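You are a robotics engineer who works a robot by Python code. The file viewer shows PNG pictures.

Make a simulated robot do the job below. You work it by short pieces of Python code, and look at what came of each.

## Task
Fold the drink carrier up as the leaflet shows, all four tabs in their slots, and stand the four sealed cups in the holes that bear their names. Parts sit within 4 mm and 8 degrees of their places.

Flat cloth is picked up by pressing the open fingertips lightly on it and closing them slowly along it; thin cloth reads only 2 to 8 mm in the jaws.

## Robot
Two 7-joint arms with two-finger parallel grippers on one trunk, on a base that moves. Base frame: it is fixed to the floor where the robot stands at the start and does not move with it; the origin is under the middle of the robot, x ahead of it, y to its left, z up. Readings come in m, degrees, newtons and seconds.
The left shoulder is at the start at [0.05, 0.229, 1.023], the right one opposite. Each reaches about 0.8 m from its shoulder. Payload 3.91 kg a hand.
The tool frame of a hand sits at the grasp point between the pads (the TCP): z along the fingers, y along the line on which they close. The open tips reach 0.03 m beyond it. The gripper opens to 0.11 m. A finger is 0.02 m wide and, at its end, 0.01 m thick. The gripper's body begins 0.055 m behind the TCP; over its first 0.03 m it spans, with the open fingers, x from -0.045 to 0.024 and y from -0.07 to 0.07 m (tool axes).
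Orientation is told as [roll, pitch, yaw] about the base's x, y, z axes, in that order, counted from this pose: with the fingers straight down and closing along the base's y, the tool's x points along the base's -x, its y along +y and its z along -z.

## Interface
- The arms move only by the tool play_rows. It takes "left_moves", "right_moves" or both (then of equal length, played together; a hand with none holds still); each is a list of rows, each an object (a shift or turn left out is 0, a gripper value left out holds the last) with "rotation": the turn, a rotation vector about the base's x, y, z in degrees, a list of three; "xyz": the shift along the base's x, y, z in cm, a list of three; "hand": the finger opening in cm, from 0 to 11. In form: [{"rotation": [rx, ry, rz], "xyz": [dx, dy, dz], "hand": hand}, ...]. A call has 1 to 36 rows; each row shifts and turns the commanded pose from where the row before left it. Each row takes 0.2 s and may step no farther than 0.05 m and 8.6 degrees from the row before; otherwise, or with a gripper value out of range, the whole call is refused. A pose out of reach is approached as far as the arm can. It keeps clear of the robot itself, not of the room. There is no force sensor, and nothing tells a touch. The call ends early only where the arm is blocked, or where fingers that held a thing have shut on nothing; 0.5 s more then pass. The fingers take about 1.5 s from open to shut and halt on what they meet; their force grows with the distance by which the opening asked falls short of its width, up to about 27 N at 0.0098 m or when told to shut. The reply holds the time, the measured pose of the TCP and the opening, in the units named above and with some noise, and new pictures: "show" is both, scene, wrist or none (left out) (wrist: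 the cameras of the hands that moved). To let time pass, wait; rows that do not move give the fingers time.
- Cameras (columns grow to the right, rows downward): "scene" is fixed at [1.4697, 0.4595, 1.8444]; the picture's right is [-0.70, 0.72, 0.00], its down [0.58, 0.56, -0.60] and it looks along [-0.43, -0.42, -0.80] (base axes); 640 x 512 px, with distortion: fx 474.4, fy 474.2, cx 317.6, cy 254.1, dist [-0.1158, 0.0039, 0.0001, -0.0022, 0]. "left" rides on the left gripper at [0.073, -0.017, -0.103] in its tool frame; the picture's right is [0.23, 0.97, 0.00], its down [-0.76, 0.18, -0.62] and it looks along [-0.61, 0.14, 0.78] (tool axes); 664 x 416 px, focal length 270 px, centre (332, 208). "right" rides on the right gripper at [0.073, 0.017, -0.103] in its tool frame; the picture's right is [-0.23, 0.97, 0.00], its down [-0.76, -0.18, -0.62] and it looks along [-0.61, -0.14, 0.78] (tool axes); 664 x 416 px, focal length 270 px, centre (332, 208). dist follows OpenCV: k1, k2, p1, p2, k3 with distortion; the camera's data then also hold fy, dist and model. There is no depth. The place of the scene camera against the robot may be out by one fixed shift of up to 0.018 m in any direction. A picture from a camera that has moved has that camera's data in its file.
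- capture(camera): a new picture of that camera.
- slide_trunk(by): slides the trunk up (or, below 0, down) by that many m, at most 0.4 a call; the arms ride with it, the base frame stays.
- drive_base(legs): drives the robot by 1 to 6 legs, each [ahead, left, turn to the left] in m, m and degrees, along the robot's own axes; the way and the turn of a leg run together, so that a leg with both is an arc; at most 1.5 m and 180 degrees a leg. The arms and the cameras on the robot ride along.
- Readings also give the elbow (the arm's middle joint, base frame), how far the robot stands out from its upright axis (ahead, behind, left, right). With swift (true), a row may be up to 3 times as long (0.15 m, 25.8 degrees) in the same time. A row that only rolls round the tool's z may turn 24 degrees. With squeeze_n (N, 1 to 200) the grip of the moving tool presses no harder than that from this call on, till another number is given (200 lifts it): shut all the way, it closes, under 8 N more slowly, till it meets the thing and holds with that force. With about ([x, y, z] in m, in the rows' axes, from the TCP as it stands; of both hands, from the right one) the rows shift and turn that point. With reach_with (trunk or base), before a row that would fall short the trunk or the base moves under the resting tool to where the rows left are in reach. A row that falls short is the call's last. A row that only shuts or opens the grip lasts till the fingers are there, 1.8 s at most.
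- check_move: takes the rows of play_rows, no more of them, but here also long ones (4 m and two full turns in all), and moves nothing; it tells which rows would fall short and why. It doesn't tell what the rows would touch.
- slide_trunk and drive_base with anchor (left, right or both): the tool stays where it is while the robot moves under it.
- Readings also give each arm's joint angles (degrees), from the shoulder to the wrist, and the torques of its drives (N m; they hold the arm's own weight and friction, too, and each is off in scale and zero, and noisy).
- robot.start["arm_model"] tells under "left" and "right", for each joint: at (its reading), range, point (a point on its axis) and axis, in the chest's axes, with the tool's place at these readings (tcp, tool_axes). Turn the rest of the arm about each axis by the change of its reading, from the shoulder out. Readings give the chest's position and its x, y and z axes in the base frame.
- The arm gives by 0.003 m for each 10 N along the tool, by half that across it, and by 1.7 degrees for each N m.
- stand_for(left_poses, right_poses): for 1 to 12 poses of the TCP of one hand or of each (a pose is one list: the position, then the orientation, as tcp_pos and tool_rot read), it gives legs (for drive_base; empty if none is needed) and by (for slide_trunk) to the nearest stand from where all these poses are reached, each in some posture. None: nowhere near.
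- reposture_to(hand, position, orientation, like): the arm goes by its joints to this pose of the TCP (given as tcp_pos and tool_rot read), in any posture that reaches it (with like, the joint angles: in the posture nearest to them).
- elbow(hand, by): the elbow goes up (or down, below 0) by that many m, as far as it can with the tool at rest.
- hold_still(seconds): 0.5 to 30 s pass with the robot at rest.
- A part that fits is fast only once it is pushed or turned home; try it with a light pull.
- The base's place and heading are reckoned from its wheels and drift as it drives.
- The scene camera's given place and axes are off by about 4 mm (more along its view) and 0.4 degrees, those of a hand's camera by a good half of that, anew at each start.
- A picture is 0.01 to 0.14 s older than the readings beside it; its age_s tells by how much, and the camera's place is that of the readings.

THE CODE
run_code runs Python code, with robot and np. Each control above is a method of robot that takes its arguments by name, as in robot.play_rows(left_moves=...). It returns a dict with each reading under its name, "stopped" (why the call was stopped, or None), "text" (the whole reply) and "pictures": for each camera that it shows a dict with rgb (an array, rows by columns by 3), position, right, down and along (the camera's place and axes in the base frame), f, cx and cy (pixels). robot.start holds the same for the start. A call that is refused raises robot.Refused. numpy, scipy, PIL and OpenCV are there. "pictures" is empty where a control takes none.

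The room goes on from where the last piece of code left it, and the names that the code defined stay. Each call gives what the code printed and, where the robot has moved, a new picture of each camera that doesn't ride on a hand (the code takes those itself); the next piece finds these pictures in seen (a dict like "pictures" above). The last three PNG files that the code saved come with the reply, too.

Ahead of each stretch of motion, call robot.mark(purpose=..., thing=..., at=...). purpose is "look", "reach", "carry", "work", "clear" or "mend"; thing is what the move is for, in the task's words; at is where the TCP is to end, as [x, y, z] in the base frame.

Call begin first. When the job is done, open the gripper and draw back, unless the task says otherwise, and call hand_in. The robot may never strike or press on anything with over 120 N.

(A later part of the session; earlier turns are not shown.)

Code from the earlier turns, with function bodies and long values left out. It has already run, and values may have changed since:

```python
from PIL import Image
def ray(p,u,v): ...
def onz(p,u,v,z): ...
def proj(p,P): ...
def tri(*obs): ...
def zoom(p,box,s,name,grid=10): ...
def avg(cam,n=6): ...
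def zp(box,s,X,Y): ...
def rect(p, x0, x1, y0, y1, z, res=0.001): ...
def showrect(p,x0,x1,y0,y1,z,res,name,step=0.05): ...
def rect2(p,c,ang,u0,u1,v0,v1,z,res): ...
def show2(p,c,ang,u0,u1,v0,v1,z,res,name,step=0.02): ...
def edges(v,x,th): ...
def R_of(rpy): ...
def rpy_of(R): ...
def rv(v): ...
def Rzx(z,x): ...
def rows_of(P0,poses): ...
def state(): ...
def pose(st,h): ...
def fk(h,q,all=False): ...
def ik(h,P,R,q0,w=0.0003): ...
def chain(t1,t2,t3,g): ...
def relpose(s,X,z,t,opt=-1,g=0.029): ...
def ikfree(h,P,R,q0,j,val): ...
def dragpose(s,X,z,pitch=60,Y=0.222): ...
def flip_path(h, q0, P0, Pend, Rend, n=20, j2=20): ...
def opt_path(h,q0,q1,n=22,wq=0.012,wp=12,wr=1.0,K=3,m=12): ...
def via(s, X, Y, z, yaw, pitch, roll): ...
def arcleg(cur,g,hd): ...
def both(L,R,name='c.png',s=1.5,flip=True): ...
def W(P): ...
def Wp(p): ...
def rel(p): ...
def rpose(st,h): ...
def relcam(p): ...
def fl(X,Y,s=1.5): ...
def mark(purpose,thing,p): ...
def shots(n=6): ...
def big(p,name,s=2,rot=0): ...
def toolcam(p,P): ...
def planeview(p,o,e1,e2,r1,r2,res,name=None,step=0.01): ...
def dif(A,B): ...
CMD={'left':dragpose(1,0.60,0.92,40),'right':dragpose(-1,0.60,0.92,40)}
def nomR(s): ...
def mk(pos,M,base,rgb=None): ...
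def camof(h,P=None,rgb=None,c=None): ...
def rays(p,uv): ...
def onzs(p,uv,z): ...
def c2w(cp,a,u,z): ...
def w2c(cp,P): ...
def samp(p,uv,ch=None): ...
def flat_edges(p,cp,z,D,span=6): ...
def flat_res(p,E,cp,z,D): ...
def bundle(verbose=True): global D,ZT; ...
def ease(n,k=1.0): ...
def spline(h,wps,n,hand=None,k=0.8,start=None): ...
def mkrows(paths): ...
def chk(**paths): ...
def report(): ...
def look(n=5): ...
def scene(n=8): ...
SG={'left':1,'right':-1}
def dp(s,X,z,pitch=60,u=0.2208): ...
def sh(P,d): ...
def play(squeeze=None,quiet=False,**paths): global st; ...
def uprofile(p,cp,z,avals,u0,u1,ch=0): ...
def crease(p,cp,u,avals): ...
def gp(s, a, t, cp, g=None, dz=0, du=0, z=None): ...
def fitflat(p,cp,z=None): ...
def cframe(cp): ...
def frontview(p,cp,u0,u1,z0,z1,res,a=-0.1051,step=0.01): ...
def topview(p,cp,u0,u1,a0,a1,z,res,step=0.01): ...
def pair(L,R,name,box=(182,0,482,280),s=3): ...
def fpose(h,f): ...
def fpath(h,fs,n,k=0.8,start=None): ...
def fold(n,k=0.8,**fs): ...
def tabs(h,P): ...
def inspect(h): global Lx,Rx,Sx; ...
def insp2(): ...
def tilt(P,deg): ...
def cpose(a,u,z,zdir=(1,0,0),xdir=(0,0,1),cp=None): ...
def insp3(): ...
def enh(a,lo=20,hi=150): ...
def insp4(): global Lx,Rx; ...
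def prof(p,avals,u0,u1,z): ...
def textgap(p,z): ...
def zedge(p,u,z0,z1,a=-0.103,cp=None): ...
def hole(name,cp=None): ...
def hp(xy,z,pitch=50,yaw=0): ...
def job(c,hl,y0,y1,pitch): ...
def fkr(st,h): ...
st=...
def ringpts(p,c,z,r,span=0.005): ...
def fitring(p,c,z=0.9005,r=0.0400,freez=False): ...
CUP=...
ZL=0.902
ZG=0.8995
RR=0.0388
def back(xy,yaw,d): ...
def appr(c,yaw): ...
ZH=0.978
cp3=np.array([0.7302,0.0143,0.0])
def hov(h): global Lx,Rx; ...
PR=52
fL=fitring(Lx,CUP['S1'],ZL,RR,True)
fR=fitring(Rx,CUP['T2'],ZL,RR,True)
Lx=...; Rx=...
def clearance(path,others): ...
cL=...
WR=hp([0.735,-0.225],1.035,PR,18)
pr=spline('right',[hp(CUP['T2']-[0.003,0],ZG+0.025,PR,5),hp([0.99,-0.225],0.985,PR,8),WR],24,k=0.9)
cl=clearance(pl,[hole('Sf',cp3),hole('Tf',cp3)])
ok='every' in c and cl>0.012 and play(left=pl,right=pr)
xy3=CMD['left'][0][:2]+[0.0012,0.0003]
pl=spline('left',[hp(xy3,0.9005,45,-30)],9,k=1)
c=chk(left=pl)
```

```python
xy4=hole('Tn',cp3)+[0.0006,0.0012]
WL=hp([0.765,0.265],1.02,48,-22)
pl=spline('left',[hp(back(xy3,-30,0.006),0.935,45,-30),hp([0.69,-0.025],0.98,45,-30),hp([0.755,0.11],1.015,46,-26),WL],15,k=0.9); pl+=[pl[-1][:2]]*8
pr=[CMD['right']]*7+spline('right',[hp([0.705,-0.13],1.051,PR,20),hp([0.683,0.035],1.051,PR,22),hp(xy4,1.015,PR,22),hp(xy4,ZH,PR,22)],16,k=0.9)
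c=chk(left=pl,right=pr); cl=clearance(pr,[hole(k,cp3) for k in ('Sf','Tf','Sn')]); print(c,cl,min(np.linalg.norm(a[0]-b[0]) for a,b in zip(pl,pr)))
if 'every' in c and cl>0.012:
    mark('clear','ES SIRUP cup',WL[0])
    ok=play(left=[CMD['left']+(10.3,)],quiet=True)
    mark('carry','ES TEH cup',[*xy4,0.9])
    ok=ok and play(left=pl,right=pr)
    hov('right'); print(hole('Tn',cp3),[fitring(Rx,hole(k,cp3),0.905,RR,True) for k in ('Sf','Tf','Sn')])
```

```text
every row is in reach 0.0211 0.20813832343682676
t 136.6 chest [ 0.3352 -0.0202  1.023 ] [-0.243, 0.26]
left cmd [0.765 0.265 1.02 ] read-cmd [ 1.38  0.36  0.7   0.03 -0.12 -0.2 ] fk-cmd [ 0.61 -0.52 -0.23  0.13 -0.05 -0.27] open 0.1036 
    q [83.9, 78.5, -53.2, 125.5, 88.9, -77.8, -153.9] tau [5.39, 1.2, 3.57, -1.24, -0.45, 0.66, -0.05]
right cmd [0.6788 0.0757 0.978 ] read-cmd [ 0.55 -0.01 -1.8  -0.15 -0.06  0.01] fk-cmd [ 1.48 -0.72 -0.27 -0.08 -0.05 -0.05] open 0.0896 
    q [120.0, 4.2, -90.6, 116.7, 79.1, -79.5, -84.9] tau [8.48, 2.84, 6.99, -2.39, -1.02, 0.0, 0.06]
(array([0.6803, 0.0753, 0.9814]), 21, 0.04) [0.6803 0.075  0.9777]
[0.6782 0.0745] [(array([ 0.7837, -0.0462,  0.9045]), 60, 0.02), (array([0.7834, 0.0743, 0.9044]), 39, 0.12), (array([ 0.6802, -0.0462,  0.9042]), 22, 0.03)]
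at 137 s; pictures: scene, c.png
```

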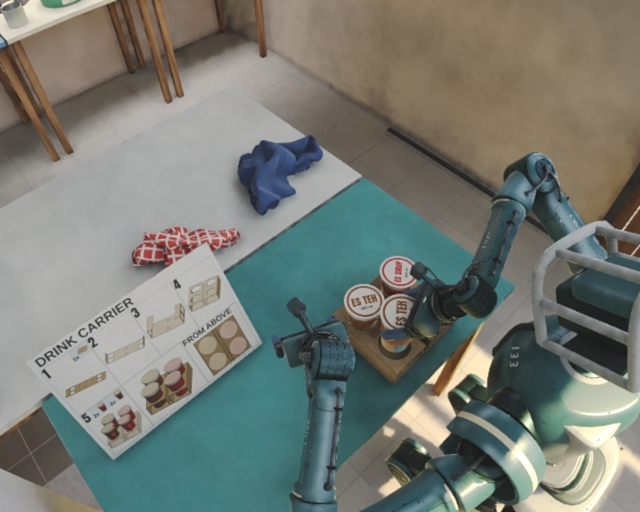

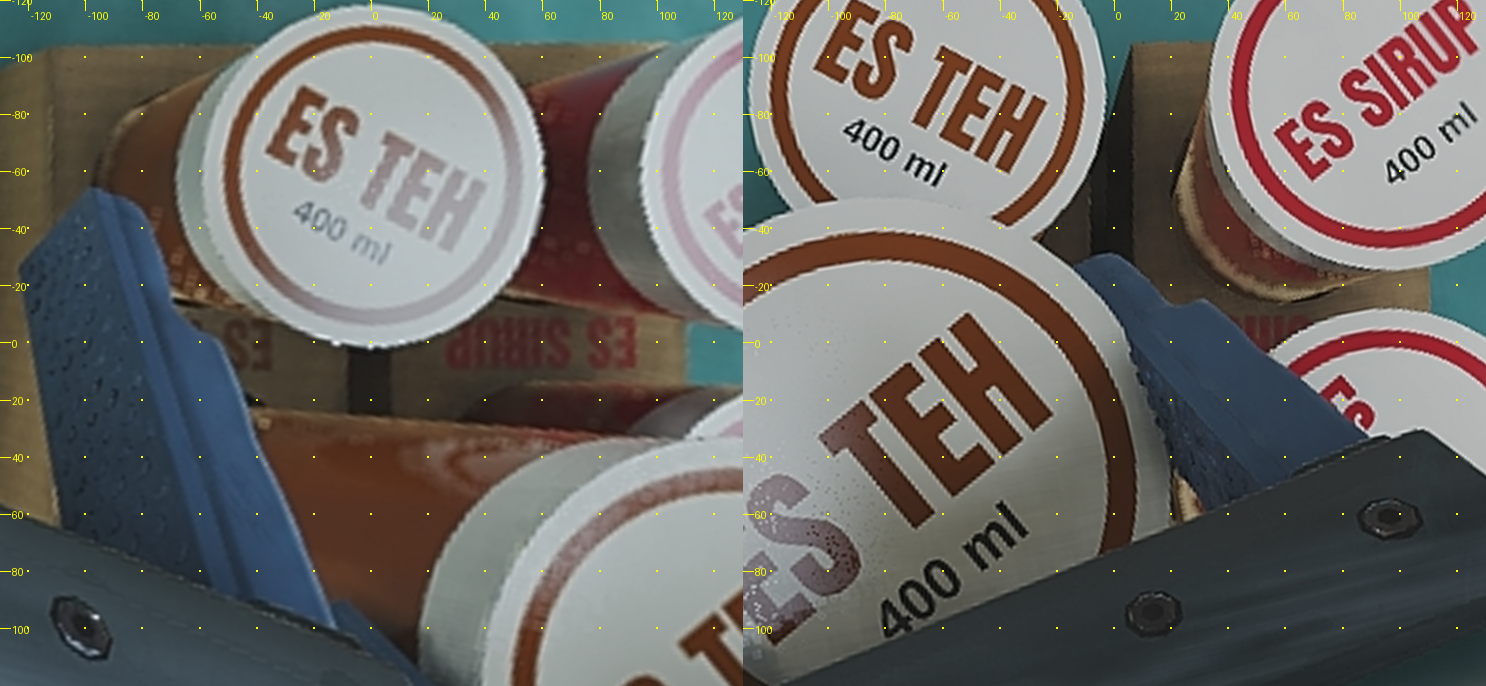

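```python
print(rel(st['right_elbow']))
xy4=CMD['right'][0][:2]+[-0.0006,-0.0007]
pr=spline('right',[hp(xy4,0.900,PR,22)],9,k=1)
c=chk(right=pr); print(c)
if 'every' in c: play(right=pr)
hov('right'); print([fitring(Rx,hole(k,cp3),0.905,RR,True) for k in ('Sf','Tf','Sn')])
```

```text
[ 0.6547 -0.2525  1.1777]
every row is in reach
t 138.8 chest [ 0.3348 -0.0204  1.0238] [-0.243, 0.26]
left cmd [0.765 0.265 1.02 ] read-cmd [ 0.2  -0.    0.    0.1  -0.15 -0.14] fk-cmd [ 0.57 -0.9   1.04  0.08 -0.15 -0.3 ] open 0.1036 
    q [83.9, 78.5, -53.2, 125.5, 88.9, -77.7, -153.9] tau [5.47, 0.52, 3.5, -1.45, -0.46, 0.58, -0.06]
right cmd [0.6782 0.075  0.9   ] read-cmd [ 1.09 -0.02  2.4  -0.04 -0.12 -0.03] fk-cmd [ 1.66 -0.11  1.96  0.01 -0.13 -0.09] open 0.0896 
    q [114.0, 1.0, -100.1, 120.1, 67.5, -75.9, -76.1] tau [7.35, 1.18, 4.74, -0.96, -0.26, 0.16, 0.08]
(array([0.6798, 0.0752, 0.9056]), 28, 0.04) [0.6799 0.0749 0.902 ]
[(array([ 0.7839, -0.0461,  0.9051]), 11, 0.01), (array([0.7835, 0.0744, 0.9052]), 21, 0.02), (array([ 0.6803, -0.046 ,  0.905 ]), 13, 0.01)]
at 139 s; pictures: scene, c.png
```

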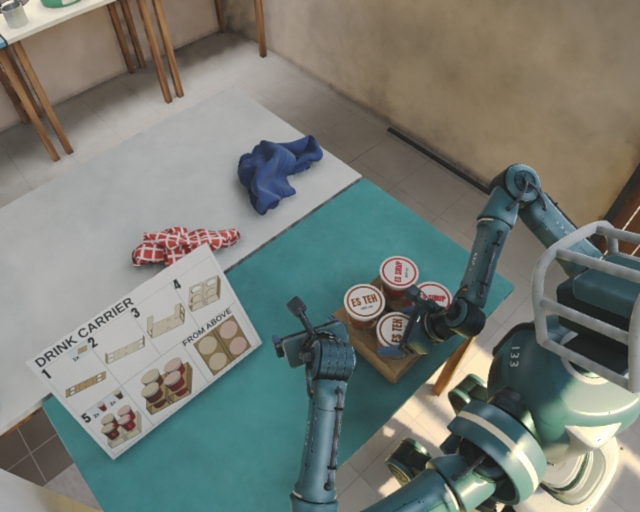

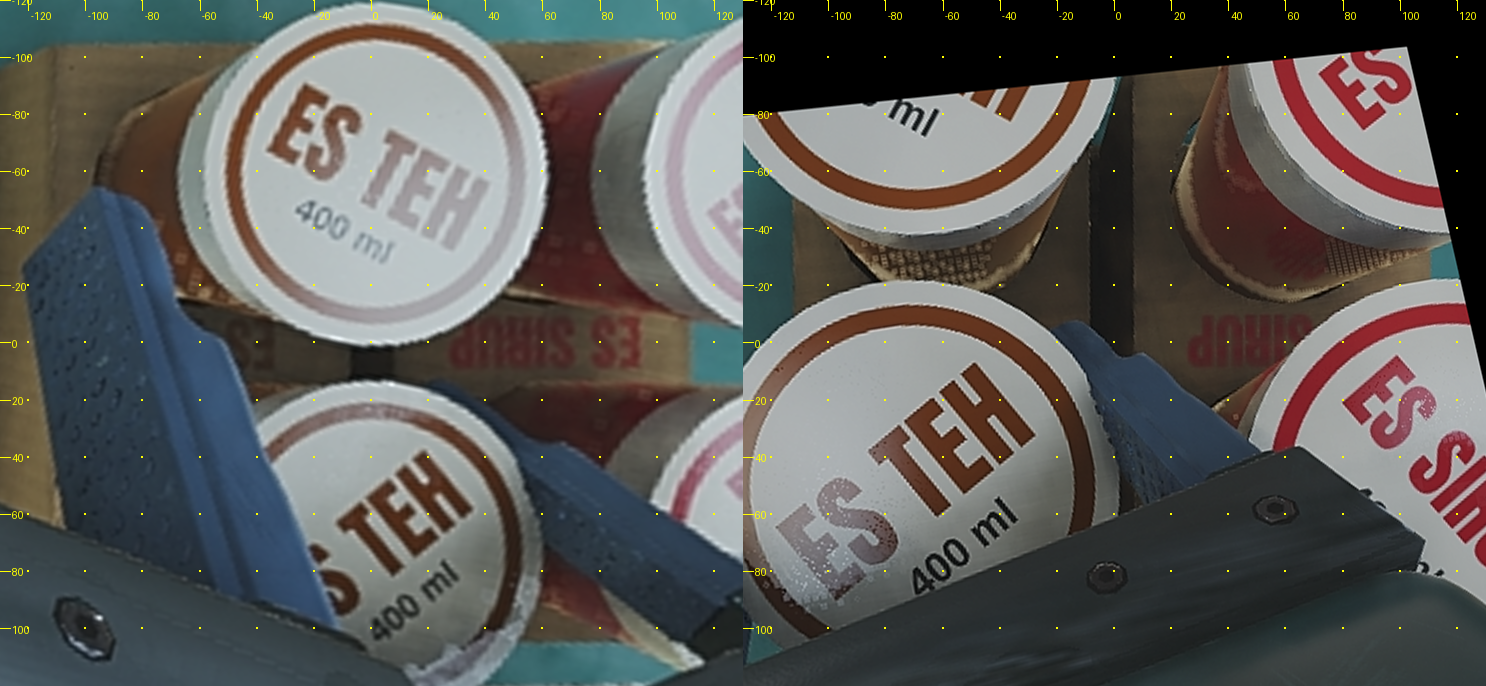

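```python
E=hp([0.70,0.02],0.985,28,15)
pr=spline('right',[hp(back(xy4,22,0.003),0.93,PR,22),hp(xy4,0.958,PR-4,22),E],9,k=0.9)
c=chk(right=pr); print(c)
if 'every' in c:
    mark('clear','ES TEH cup',E[0]-[0.25,0,0])
    ok=play(right=[CMD['right']+(10.2,)],quiet=True) and play(right=pr)
    Lx,Rx=look(6); print([fitring(Rx,hole(k,cp3),0.905,RR,True) for k in ('Sf','Tf','Sn','Tn')]); big(Rx,'a.png',1.5)
    if ok:
        st=robot.drive_base(legs=[[-0.25,0,0]]); print(st['stopped'])
        for h in SG: CMD[h]=fkr(st,h)
        Lx,Rx=look(10); big(Rx,'b.png')
        Image.fromarray(enh(frontview(Rx,cp3,-0.135,0.135,0.76,0.87,0.0002),10,190)).save('c.png')
```

```text
every row is in reach
t 141.7 chest [ 0.335  -0.0202  1.0236] [-0.243, 0.26]
left cmd [0.765 0.265 1.02 ] read-cmd [ 0.38  0.31 -0.1  -0.04 -0.09 -0.27] fk-cmd [ 0.66 -0.74  0.7   0.07 -0.14 -0.3 ] open 0.1036 
    q [83.9, 78.5, -53.2, 125.5, 88.9, -77.7, -153.9] tau [5.57, 0.35, 3.53, -1.33, -0.49, 0.61, -0.03]
right cmd [0.7   0.02  0.985] read-cmd [ 0.03 -0.2   0.6  -0.18 -0.05 -0.12] fk-cmd [ 0.79 -0.75  0.65 -0.22 -0.11 -0.08] open 0.1024 
    q [124.3, 8.9, -100.2, 133.2, 53.5, -87.3, -63.1] tau [6.7, 1.46, 4.64, -1.83, -0.69, -0.38, 0.08]
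[(array([ 0.7848, -0.0454,  0.9058]), 47, 0.03), (array([0.7845, 0.0751, 0.9053]), 60, 0.07), None, (array([0.6811, 0.076 , 0.9046]), 23, 0.03)]
None
at 144 s; pictures: scene, a.png, b.png, c.png
```

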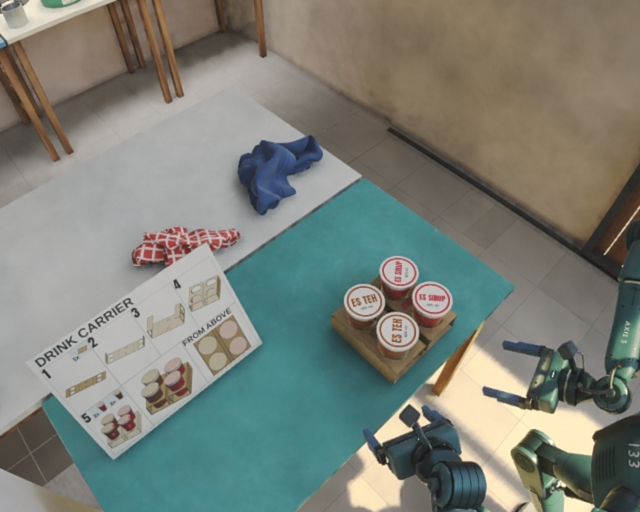

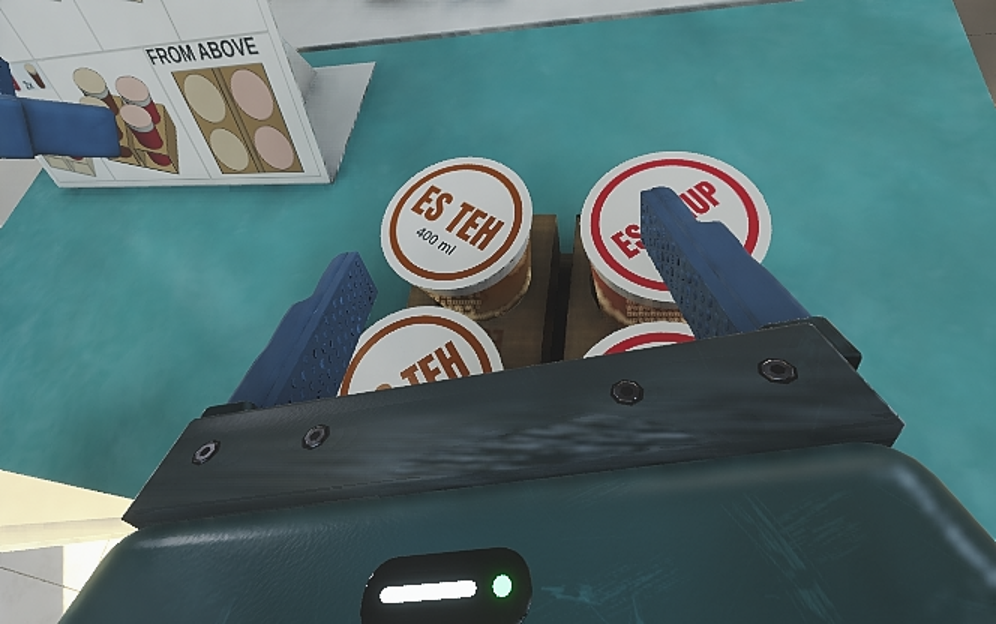

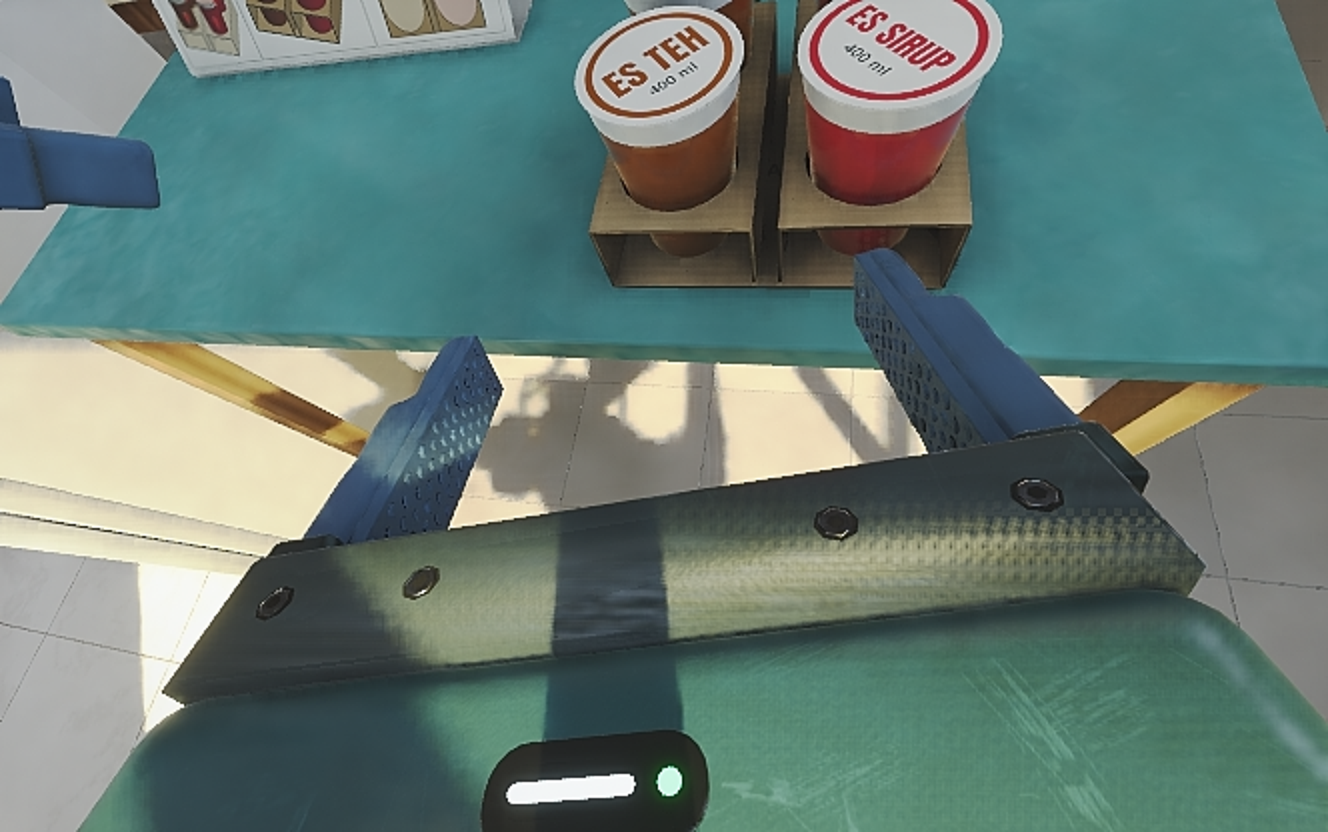

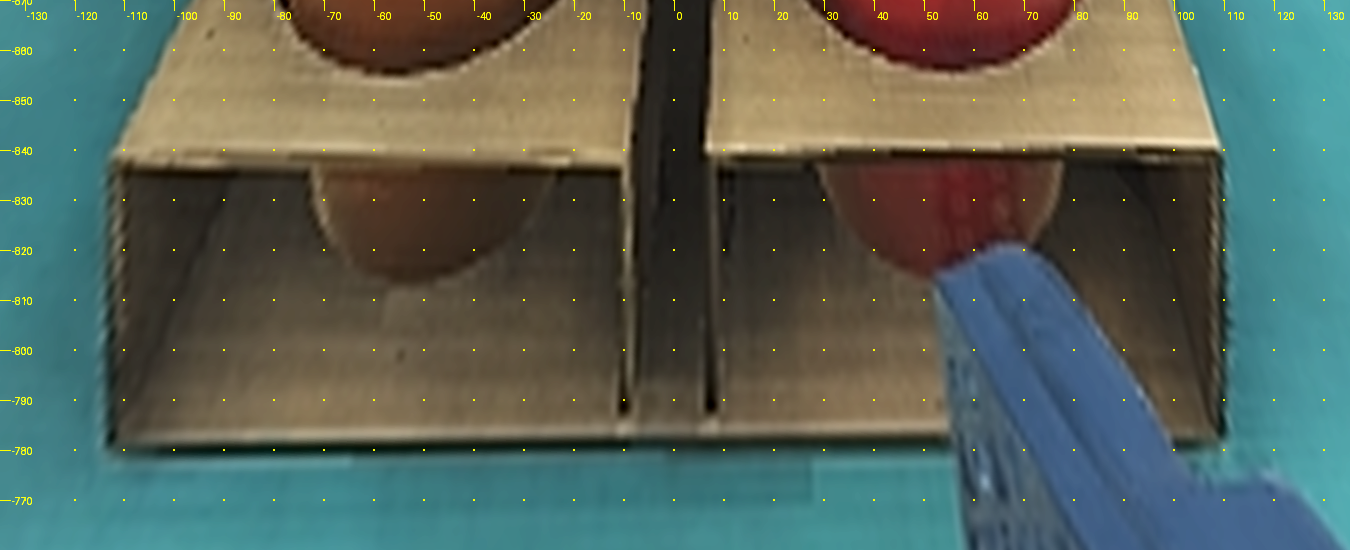

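Request:
hand_in()

```text
Handed in.
```

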